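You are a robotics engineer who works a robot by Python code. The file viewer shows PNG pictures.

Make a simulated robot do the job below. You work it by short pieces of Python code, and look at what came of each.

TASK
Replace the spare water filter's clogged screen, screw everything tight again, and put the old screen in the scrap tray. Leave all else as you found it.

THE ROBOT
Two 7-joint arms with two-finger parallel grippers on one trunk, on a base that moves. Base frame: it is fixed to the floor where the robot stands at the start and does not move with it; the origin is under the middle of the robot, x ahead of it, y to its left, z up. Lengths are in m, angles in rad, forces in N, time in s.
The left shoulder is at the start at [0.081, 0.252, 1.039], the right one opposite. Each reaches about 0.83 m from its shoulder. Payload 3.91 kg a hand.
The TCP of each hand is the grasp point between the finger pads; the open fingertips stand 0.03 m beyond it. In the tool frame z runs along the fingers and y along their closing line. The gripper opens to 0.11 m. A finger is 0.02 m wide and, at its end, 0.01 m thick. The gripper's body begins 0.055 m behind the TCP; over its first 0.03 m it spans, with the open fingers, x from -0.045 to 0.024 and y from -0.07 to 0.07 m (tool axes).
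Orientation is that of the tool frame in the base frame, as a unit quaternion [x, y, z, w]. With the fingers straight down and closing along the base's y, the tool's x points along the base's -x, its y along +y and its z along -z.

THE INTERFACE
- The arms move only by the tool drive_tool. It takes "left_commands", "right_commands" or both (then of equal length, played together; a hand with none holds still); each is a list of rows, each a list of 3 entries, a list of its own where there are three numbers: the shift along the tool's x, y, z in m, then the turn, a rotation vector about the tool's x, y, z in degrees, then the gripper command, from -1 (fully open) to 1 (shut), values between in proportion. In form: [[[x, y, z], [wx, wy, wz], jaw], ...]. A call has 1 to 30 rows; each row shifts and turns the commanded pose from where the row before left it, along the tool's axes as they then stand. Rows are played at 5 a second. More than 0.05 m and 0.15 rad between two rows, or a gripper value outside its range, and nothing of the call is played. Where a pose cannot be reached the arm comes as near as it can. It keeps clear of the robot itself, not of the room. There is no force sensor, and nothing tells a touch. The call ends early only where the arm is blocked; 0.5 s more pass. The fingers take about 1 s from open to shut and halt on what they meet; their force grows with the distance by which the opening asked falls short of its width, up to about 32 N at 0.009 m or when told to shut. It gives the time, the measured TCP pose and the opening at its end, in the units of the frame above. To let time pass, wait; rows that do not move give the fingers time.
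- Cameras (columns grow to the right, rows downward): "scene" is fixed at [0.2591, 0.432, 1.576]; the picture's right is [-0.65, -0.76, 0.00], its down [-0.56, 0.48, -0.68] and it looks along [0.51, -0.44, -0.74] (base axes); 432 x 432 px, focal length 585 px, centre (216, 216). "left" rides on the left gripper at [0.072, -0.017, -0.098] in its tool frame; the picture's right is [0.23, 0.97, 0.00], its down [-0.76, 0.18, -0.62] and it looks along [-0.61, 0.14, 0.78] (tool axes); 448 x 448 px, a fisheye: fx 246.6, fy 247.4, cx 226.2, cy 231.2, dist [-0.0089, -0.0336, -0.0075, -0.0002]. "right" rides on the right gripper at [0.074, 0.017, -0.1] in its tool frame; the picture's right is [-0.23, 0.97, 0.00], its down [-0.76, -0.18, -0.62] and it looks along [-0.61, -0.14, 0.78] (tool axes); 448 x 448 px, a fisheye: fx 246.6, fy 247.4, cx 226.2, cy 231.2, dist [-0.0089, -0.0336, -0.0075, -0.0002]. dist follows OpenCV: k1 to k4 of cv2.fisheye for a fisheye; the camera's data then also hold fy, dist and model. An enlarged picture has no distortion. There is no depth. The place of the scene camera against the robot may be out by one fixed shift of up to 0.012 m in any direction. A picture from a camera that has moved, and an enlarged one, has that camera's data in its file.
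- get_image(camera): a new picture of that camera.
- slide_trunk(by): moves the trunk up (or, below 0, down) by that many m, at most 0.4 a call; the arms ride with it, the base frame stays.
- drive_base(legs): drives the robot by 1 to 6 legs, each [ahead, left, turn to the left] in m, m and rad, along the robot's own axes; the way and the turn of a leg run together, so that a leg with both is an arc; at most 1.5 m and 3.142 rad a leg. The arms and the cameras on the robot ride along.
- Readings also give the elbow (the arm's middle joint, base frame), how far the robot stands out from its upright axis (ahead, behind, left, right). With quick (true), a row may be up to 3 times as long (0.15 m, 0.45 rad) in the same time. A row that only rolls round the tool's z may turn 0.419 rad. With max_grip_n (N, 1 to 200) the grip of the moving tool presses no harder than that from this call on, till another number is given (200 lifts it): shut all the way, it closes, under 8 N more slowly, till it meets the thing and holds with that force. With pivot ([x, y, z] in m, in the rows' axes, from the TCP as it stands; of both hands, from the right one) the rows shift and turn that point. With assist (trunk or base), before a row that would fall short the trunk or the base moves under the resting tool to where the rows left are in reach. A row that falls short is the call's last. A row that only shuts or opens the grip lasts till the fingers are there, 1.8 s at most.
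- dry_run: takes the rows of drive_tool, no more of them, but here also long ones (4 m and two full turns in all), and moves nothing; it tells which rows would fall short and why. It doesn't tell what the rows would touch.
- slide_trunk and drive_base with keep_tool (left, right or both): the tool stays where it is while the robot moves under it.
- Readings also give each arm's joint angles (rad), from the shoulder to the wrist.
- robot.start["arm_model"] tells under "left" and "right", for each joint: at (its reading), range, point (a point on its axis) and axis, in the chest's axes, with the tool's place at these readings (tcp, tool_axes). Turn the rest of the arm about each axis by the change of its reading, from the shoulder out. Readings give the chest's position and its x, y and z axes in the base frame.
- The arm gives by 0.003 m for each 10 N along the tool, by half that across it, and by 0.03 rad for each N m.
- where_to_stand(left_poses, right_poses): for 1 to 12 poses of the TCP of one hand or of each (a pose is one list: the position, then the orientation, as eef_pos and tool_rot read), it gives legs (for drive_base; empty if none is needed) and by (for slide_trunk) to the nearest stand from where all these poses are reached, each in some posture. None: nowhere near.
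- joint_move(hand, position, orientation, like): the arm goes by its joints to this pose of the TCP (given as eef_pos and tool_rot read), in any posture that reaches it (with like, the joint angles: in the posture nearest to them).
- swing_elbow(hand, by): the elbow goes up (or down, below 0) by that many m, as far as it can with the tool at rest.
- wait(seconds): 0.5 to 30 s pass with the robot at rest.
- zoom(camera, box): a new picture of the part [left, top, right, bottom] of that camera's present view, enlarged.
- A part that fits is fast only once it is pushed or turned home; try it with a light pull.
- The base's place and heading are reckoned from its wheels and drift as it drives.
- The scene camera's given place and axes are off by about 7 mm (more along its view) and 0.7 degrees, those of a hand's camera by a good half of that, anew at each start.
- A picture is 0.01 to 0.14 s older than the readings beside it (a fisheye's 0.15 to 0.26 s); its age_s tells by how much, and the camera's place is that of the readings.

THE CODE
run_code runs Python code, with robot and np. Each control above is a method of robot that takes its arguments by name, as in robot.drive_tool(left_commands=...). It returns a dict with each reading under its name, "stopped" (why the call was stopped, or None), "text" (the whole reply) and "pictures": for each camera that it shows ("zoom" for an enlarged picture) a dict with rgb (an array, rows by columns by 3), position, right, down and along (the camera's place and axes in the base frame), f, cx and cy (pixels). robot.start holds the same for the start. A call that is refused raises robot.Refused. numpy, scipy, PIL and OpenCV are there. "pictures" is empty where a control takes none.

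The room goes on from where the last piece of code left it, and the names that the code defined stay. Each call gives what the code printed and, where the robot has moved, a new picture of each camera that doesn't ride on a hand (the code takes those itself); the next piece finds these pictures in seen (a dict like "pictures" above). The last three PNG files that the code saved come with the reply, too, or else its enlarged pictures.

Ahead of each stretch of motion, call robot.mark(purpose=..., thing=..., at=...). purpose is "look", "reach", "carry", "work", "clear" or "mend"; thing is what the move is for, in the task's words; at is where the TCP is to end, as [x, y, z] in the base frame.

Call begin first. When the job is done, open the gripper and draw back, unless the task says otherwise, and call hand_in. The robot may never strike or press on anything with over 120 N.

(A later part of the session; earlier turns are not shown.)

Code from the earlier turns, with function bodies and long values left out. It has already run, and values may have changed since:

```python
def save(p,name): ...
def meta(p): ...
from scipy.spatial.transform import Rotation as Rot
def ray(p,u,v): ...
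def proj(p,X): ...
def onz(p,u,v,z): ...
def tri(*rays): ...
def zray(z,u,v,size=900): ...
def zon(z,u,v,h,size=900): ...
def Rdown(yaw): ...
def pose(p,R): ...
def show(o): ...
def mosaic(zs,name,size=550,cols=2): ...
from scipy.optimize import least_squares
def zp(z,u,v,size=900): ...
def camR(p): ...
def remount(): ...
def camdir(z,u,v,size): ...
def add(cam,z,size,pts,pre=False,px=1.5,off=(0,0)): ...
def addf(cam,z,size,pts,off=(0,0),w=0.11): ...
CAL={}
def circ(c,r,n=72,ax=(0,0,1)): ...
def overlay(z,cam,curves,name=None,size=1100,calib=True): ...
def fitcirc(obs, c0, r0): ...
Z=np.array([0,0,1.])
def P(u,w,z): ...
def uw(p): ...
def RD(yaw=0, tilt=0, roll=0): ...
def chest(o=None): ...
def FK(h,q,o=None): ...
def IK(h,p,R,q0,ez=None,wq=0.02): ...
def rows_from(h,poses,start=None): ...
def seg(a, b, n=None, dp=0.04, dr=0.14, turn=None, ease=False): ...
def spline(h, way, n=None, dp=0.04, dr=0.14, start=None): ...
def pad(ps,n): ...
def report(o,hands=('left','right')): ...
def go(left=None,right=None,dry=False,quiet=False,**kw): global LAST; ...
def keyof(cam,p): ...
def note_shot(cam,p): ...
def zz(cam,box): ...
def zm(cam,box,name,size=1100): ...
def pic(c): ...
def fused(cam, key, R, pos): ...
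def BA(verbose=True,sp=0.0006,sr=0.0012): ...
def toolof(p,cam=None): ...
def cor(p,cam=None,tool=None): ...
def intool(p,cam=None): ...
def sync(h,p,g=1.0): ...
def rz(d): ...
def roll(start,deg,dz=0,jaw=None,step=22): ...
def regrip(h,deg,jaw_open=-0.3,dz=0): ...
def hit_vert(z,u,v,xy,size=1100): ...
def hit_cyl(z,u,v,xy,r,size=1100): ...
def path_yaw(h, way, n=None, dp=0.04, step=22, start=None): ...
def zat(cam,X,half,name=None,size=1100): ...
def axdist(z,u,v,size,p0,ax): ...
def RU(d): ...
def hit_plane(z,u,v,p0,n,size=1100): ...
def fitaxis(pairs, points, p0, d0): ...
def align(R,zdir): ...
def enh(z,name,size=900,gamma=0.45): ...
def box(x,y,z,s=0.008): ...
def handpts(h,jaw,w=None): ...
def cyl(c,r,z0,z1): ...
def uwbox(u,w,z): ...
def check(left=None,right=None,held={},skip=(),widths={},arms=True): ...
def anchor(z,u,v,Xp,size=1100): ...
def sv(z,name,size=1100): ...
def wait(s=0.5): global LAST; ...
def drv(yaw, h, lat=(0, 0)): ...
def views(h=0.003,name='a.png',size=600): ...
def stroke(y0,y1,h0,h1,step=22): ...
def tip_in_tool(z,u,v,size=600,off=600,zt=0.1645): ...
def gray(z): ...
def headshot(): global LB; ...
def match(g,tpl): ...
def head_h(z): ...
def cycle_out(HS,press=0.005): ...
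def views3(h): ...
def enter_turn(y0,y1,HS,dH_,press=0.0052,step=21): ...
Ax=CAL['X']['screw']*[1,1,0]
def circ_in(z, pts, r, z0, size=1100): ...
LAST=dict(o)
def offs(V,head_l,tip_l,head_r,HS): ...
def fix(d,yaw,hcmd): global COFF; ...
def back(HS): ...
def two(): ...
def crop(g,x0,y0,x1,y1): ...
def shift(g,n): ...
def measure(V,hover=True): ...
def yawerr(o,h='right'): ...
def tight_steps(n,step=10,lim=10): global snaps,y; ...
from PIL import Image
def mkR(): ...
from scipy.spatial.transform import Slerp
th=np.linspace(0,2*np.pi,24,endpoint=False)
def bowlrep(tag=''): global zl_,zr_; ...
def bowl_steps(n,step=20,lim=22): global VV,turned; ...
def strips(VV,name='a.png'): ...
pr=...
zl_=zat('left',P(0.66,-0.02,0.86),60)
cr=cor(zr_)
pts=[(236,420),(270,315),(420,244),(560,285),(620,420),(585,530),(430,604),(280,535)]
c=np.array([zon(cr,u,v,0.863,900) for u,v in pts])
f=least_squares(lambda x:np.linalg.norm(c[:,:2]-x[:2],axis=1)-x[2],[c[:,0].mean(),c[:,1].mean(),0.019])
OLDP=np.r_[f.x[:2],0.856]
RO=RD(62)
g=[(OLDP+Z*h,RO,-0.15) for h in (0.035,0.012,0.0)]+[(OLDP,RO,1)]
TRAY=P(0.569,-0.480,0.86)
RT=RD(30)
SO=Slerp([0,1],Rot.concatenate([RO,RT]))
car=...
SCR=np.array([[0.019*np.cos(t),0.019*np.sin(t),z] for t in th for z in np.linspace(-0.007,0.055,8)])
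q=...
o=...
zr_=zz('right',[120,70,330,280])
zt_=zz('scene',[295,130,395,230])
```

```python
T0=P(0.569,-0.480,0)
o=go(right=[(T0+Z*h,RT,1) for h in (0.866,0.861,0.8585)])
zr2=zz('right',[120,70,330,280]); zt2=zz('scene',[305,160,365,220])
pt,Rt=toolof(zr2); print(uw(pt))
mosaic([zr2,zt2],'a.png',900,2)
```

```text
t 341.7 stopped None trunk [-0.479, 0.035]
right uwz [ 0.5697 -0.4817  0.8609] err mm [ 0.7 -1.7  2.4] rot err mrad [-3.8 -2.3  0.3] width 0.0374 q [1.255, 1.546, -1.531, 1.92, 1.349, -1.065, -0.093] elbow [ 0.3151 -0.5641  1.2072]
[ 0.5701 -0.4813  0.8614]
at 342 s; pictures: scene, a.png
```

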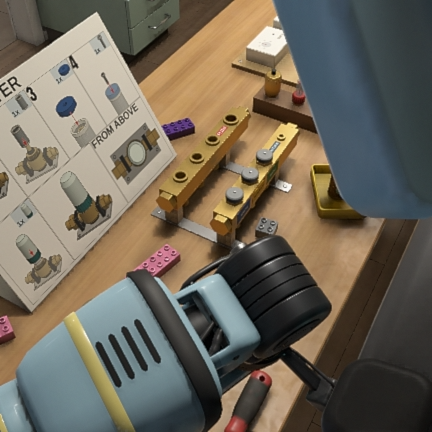

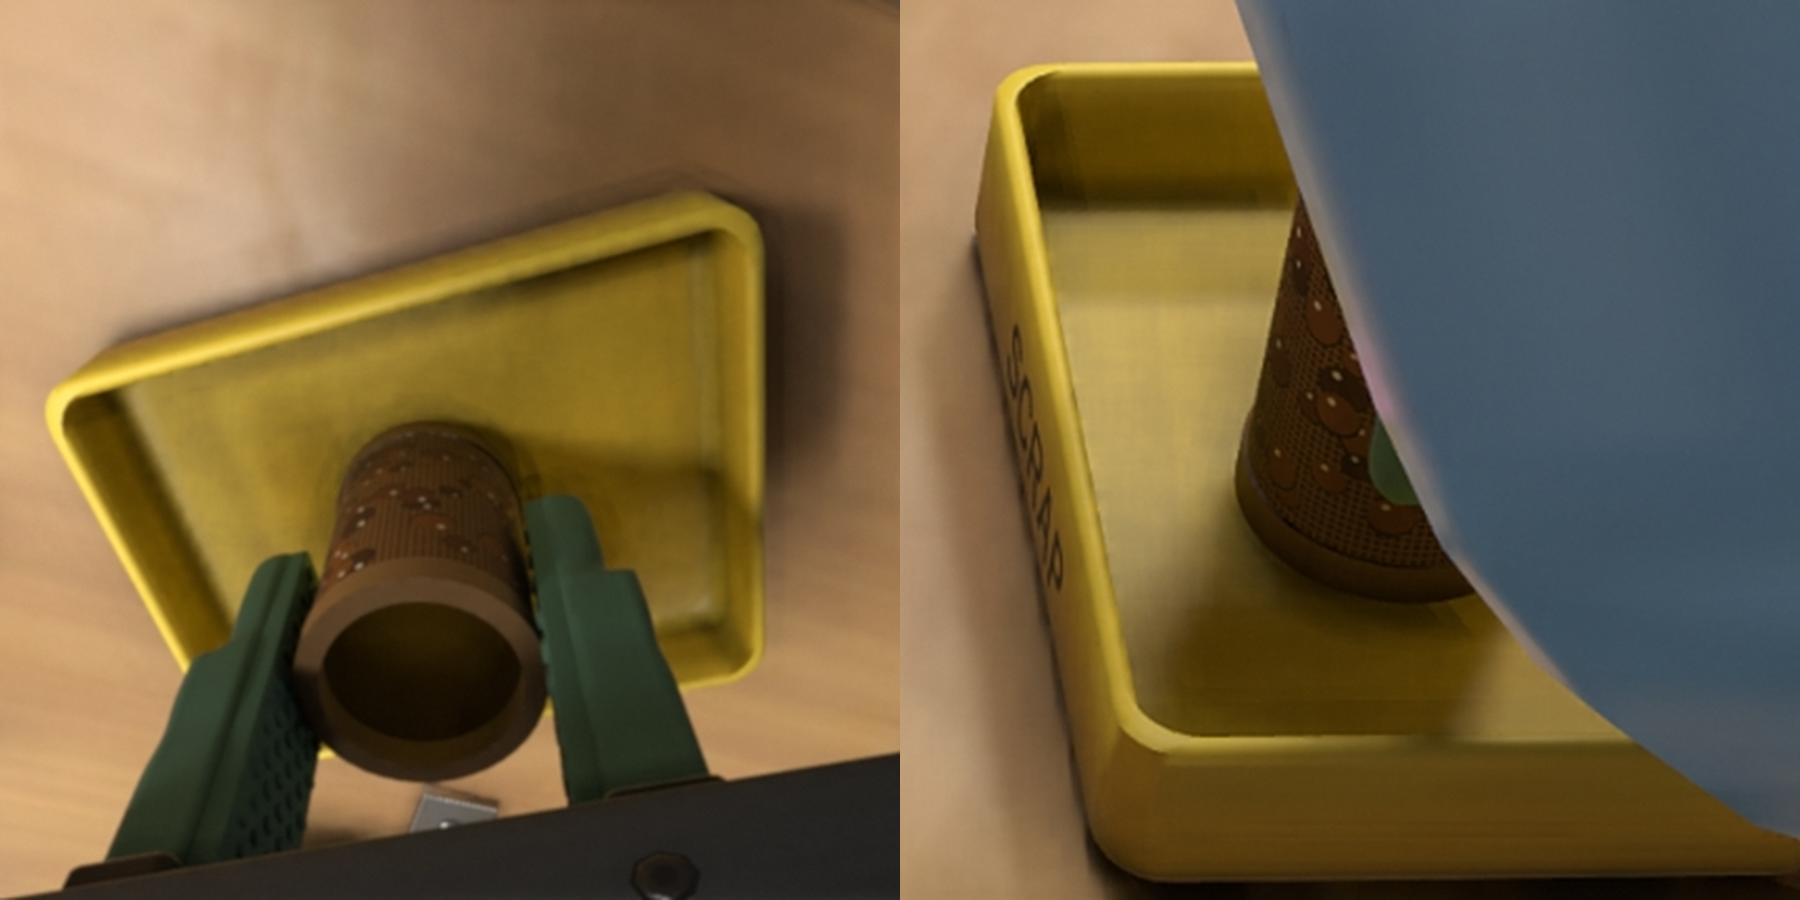

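```python
END=P(0.545,-0.47,1.02)
robot.mark(purpose="clear", thing="old screen", at=list(map(float,END)))
s0=[(T0+Z*0.860,RT,-0.2),(T0+Z*0.885,RT,-0.3),(T0+Z*0.92,RT,-0.6)]
pr=s0+spline('right',[(P(0.562,-0.477,0.97),RT,-1),(END,RT,-1)],start=s0[-1])
r=go(right=pr,dry=True)
if 'every row' in r['text']:
    o=go(right=pr,max_grip_n=200); wait(1.0)
za=zat('right',P(0.569,-0.48,0.82),60); zb_=zat('left',Ax+Z*0.89,45); zc=zz('left',[90,70,370,350]); zd=pic('right')
mosaic([za,zb_,zc,zd],'a.png',800,2)
sn=np.asarray(pic('scene')['rgb']).astype('uint8'); st=np.asarray(robot.start['pictures']['scene']['rgb']).astype('uint8')
Image.fromarray(np.hstack([st,sn])).resize((1728,864),Image.LANCZOS).save('b.png')
```

```text
6 rows: every row is in reach
t 343.3 stopped None trunk [-0.479, 0.035]
right uwz [ 0.5458 -0.4714  1.0226] err mm [ 0.8 -1.4  2.6] rot err mrad [-3.8 -2.3  0.3] width 0.1095 q [1.534, 1.758, -1.354, 2.164, 1.567, -1.47, -0.11] elbow [ 0.2512 -0.5631  1.2393]
at 344 s; pictures: scene, a.png, b.png
```

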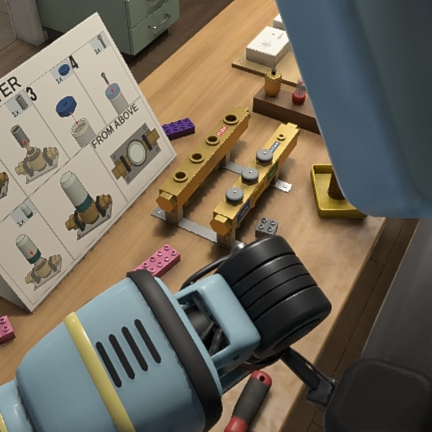

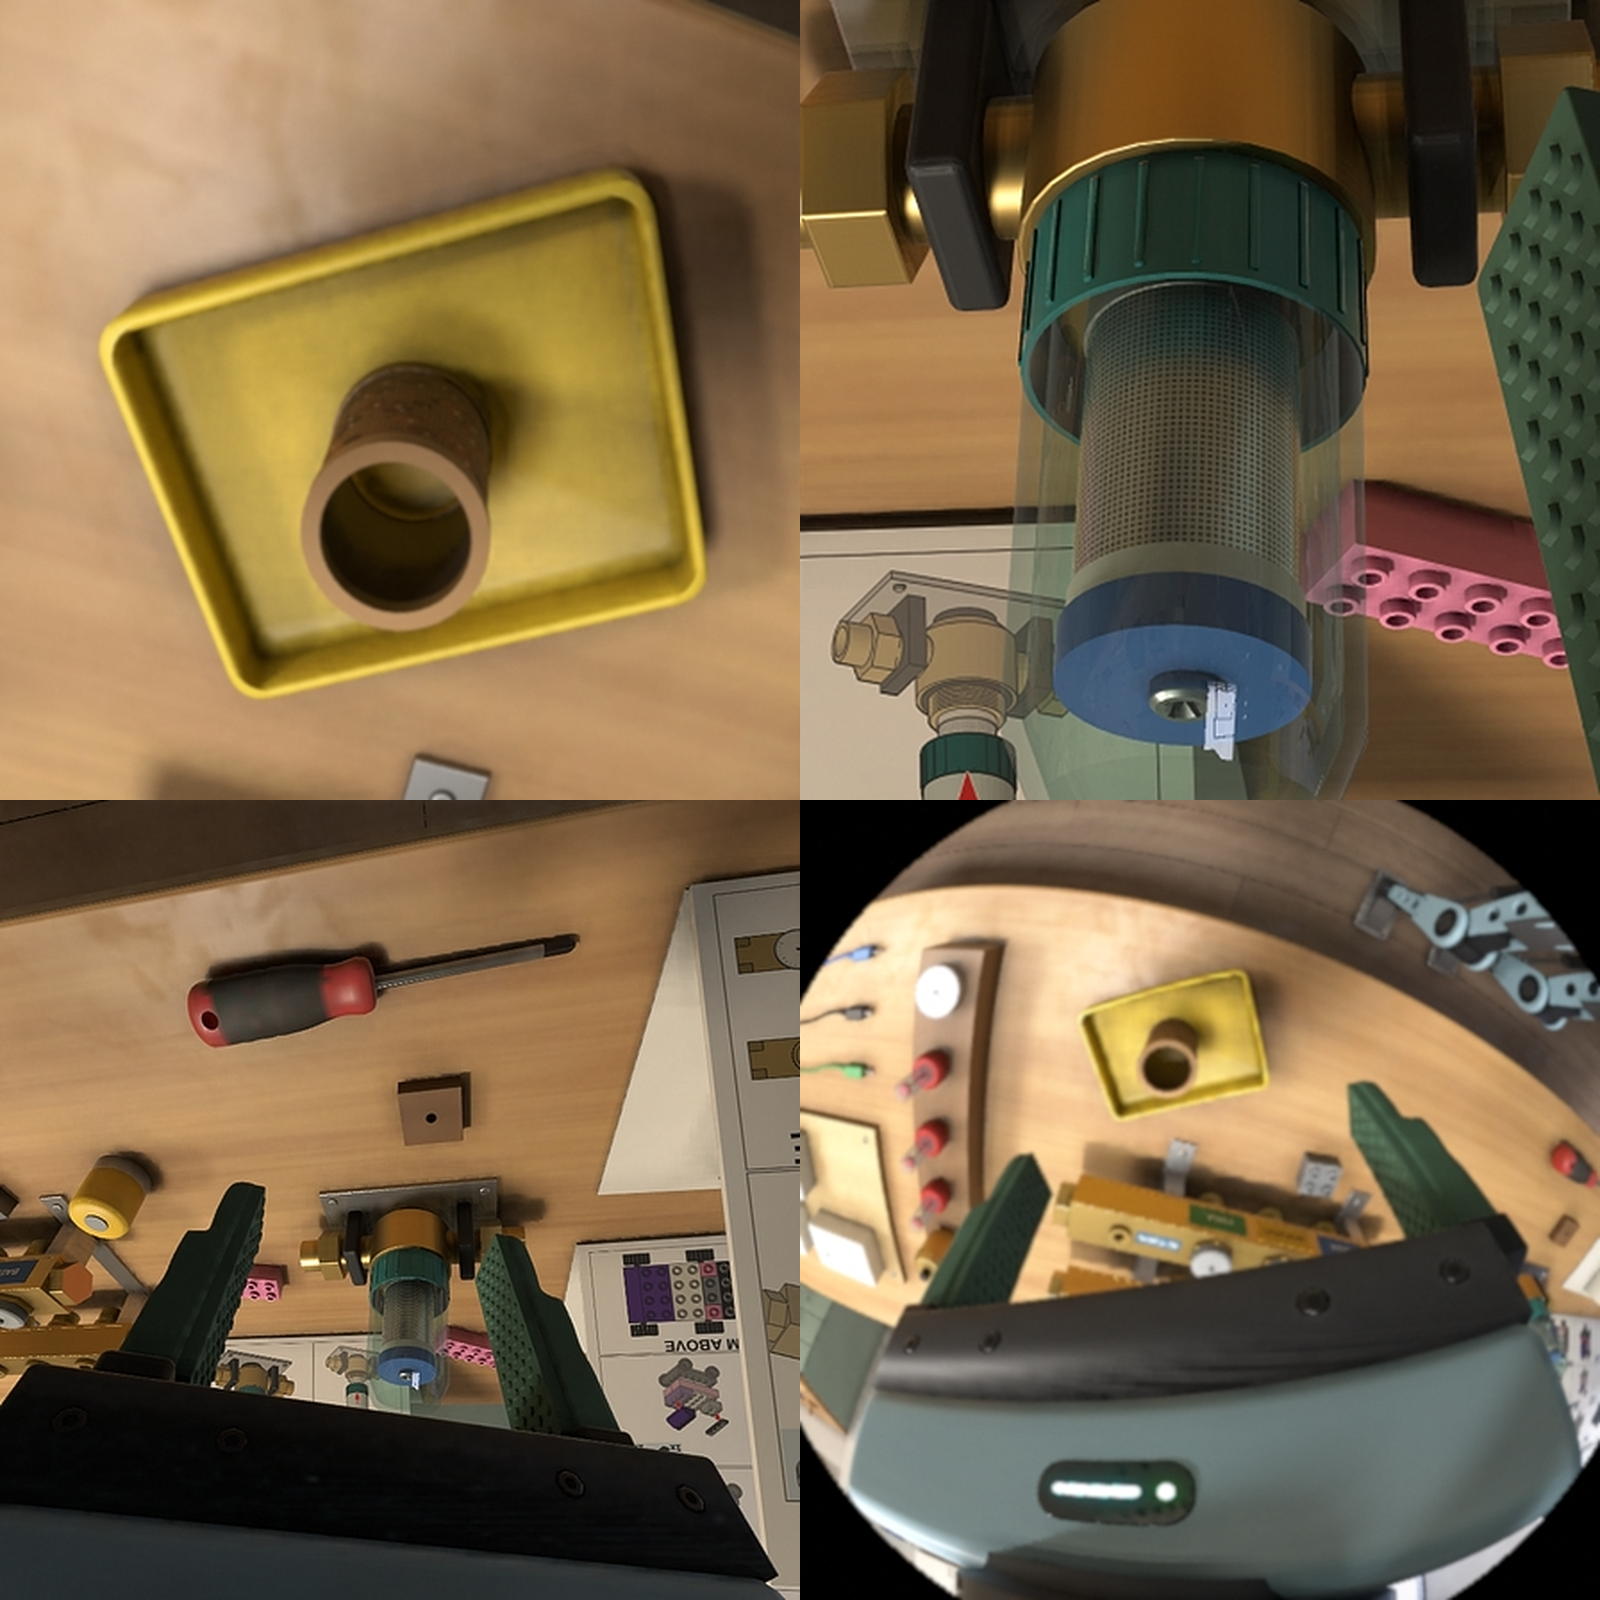

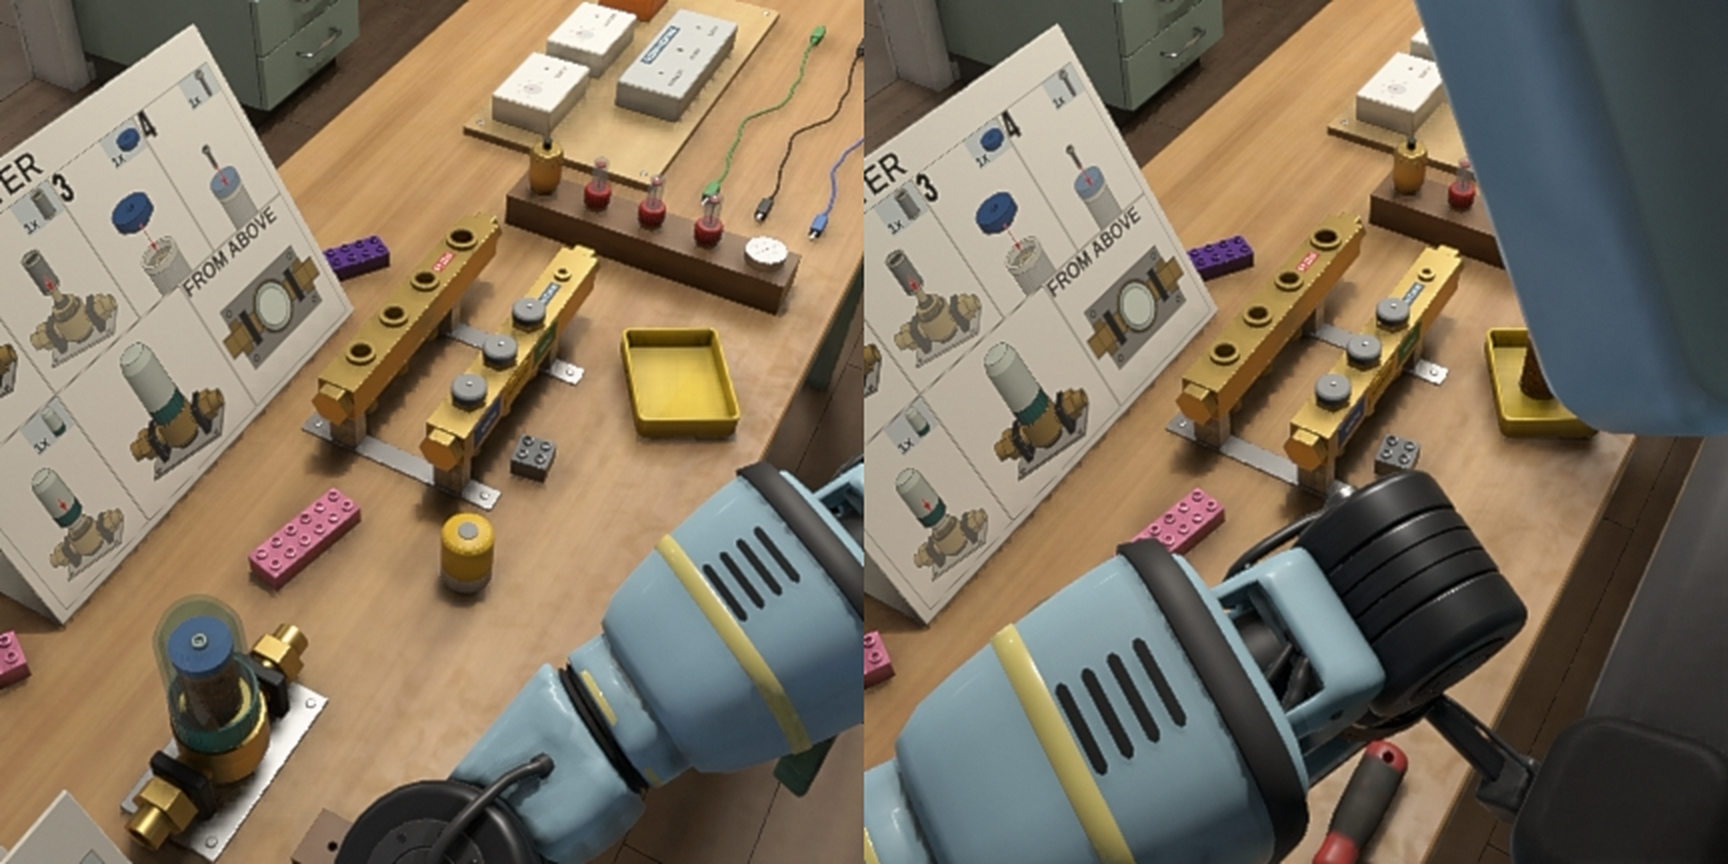

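```python
cc=cor(zc)
for k,(u,v) in {'tip':(578,142),'sdhole':(210,220),'hole':(431,318),'blk':(431,318),'yel':(97,422)}.items():
    X=CAL['X'][k]; n=zon(cc,u,v,X[2],800); print(k,'was',uw(X),'now',uw(n),'mm',round(np.linalg.norm(n-X)*1000,1))
print(LAST['left_width'],LAST['right_width'],uw(LAST['left_eef_pos']),uw(LAST['right_eef_pos']))
```

```text
tip was [0.522  0.1233 0.8067] now [0.5194 0.1266 0.8067] mm 4.2
sdhole was [ 0.5223 -0.0672  0.8327] now [ 0.5213 -0.0651  0.8327] mm 2.3
hole was [0.6053 0.0455 0.8148] now [0.6064 0.0461 0.8148] mm 1.3
blk was [0.5221 0.1071 0.8104] now [0.6094 0.0459 0.8104] mm 106.5
yel was [ 0.6387 -0.2034  0.8552] now [ 0.6383 -0.2012  0.8552] mm 2.3
0.0717 0.1095 [0.5244 0.0373 1.0158] [ 0.5454 -0.4711  1.0218]
at 344 s; pictures: none, as the robot has not moved
```

Request:
hand_in()

```text
Handed in.
```

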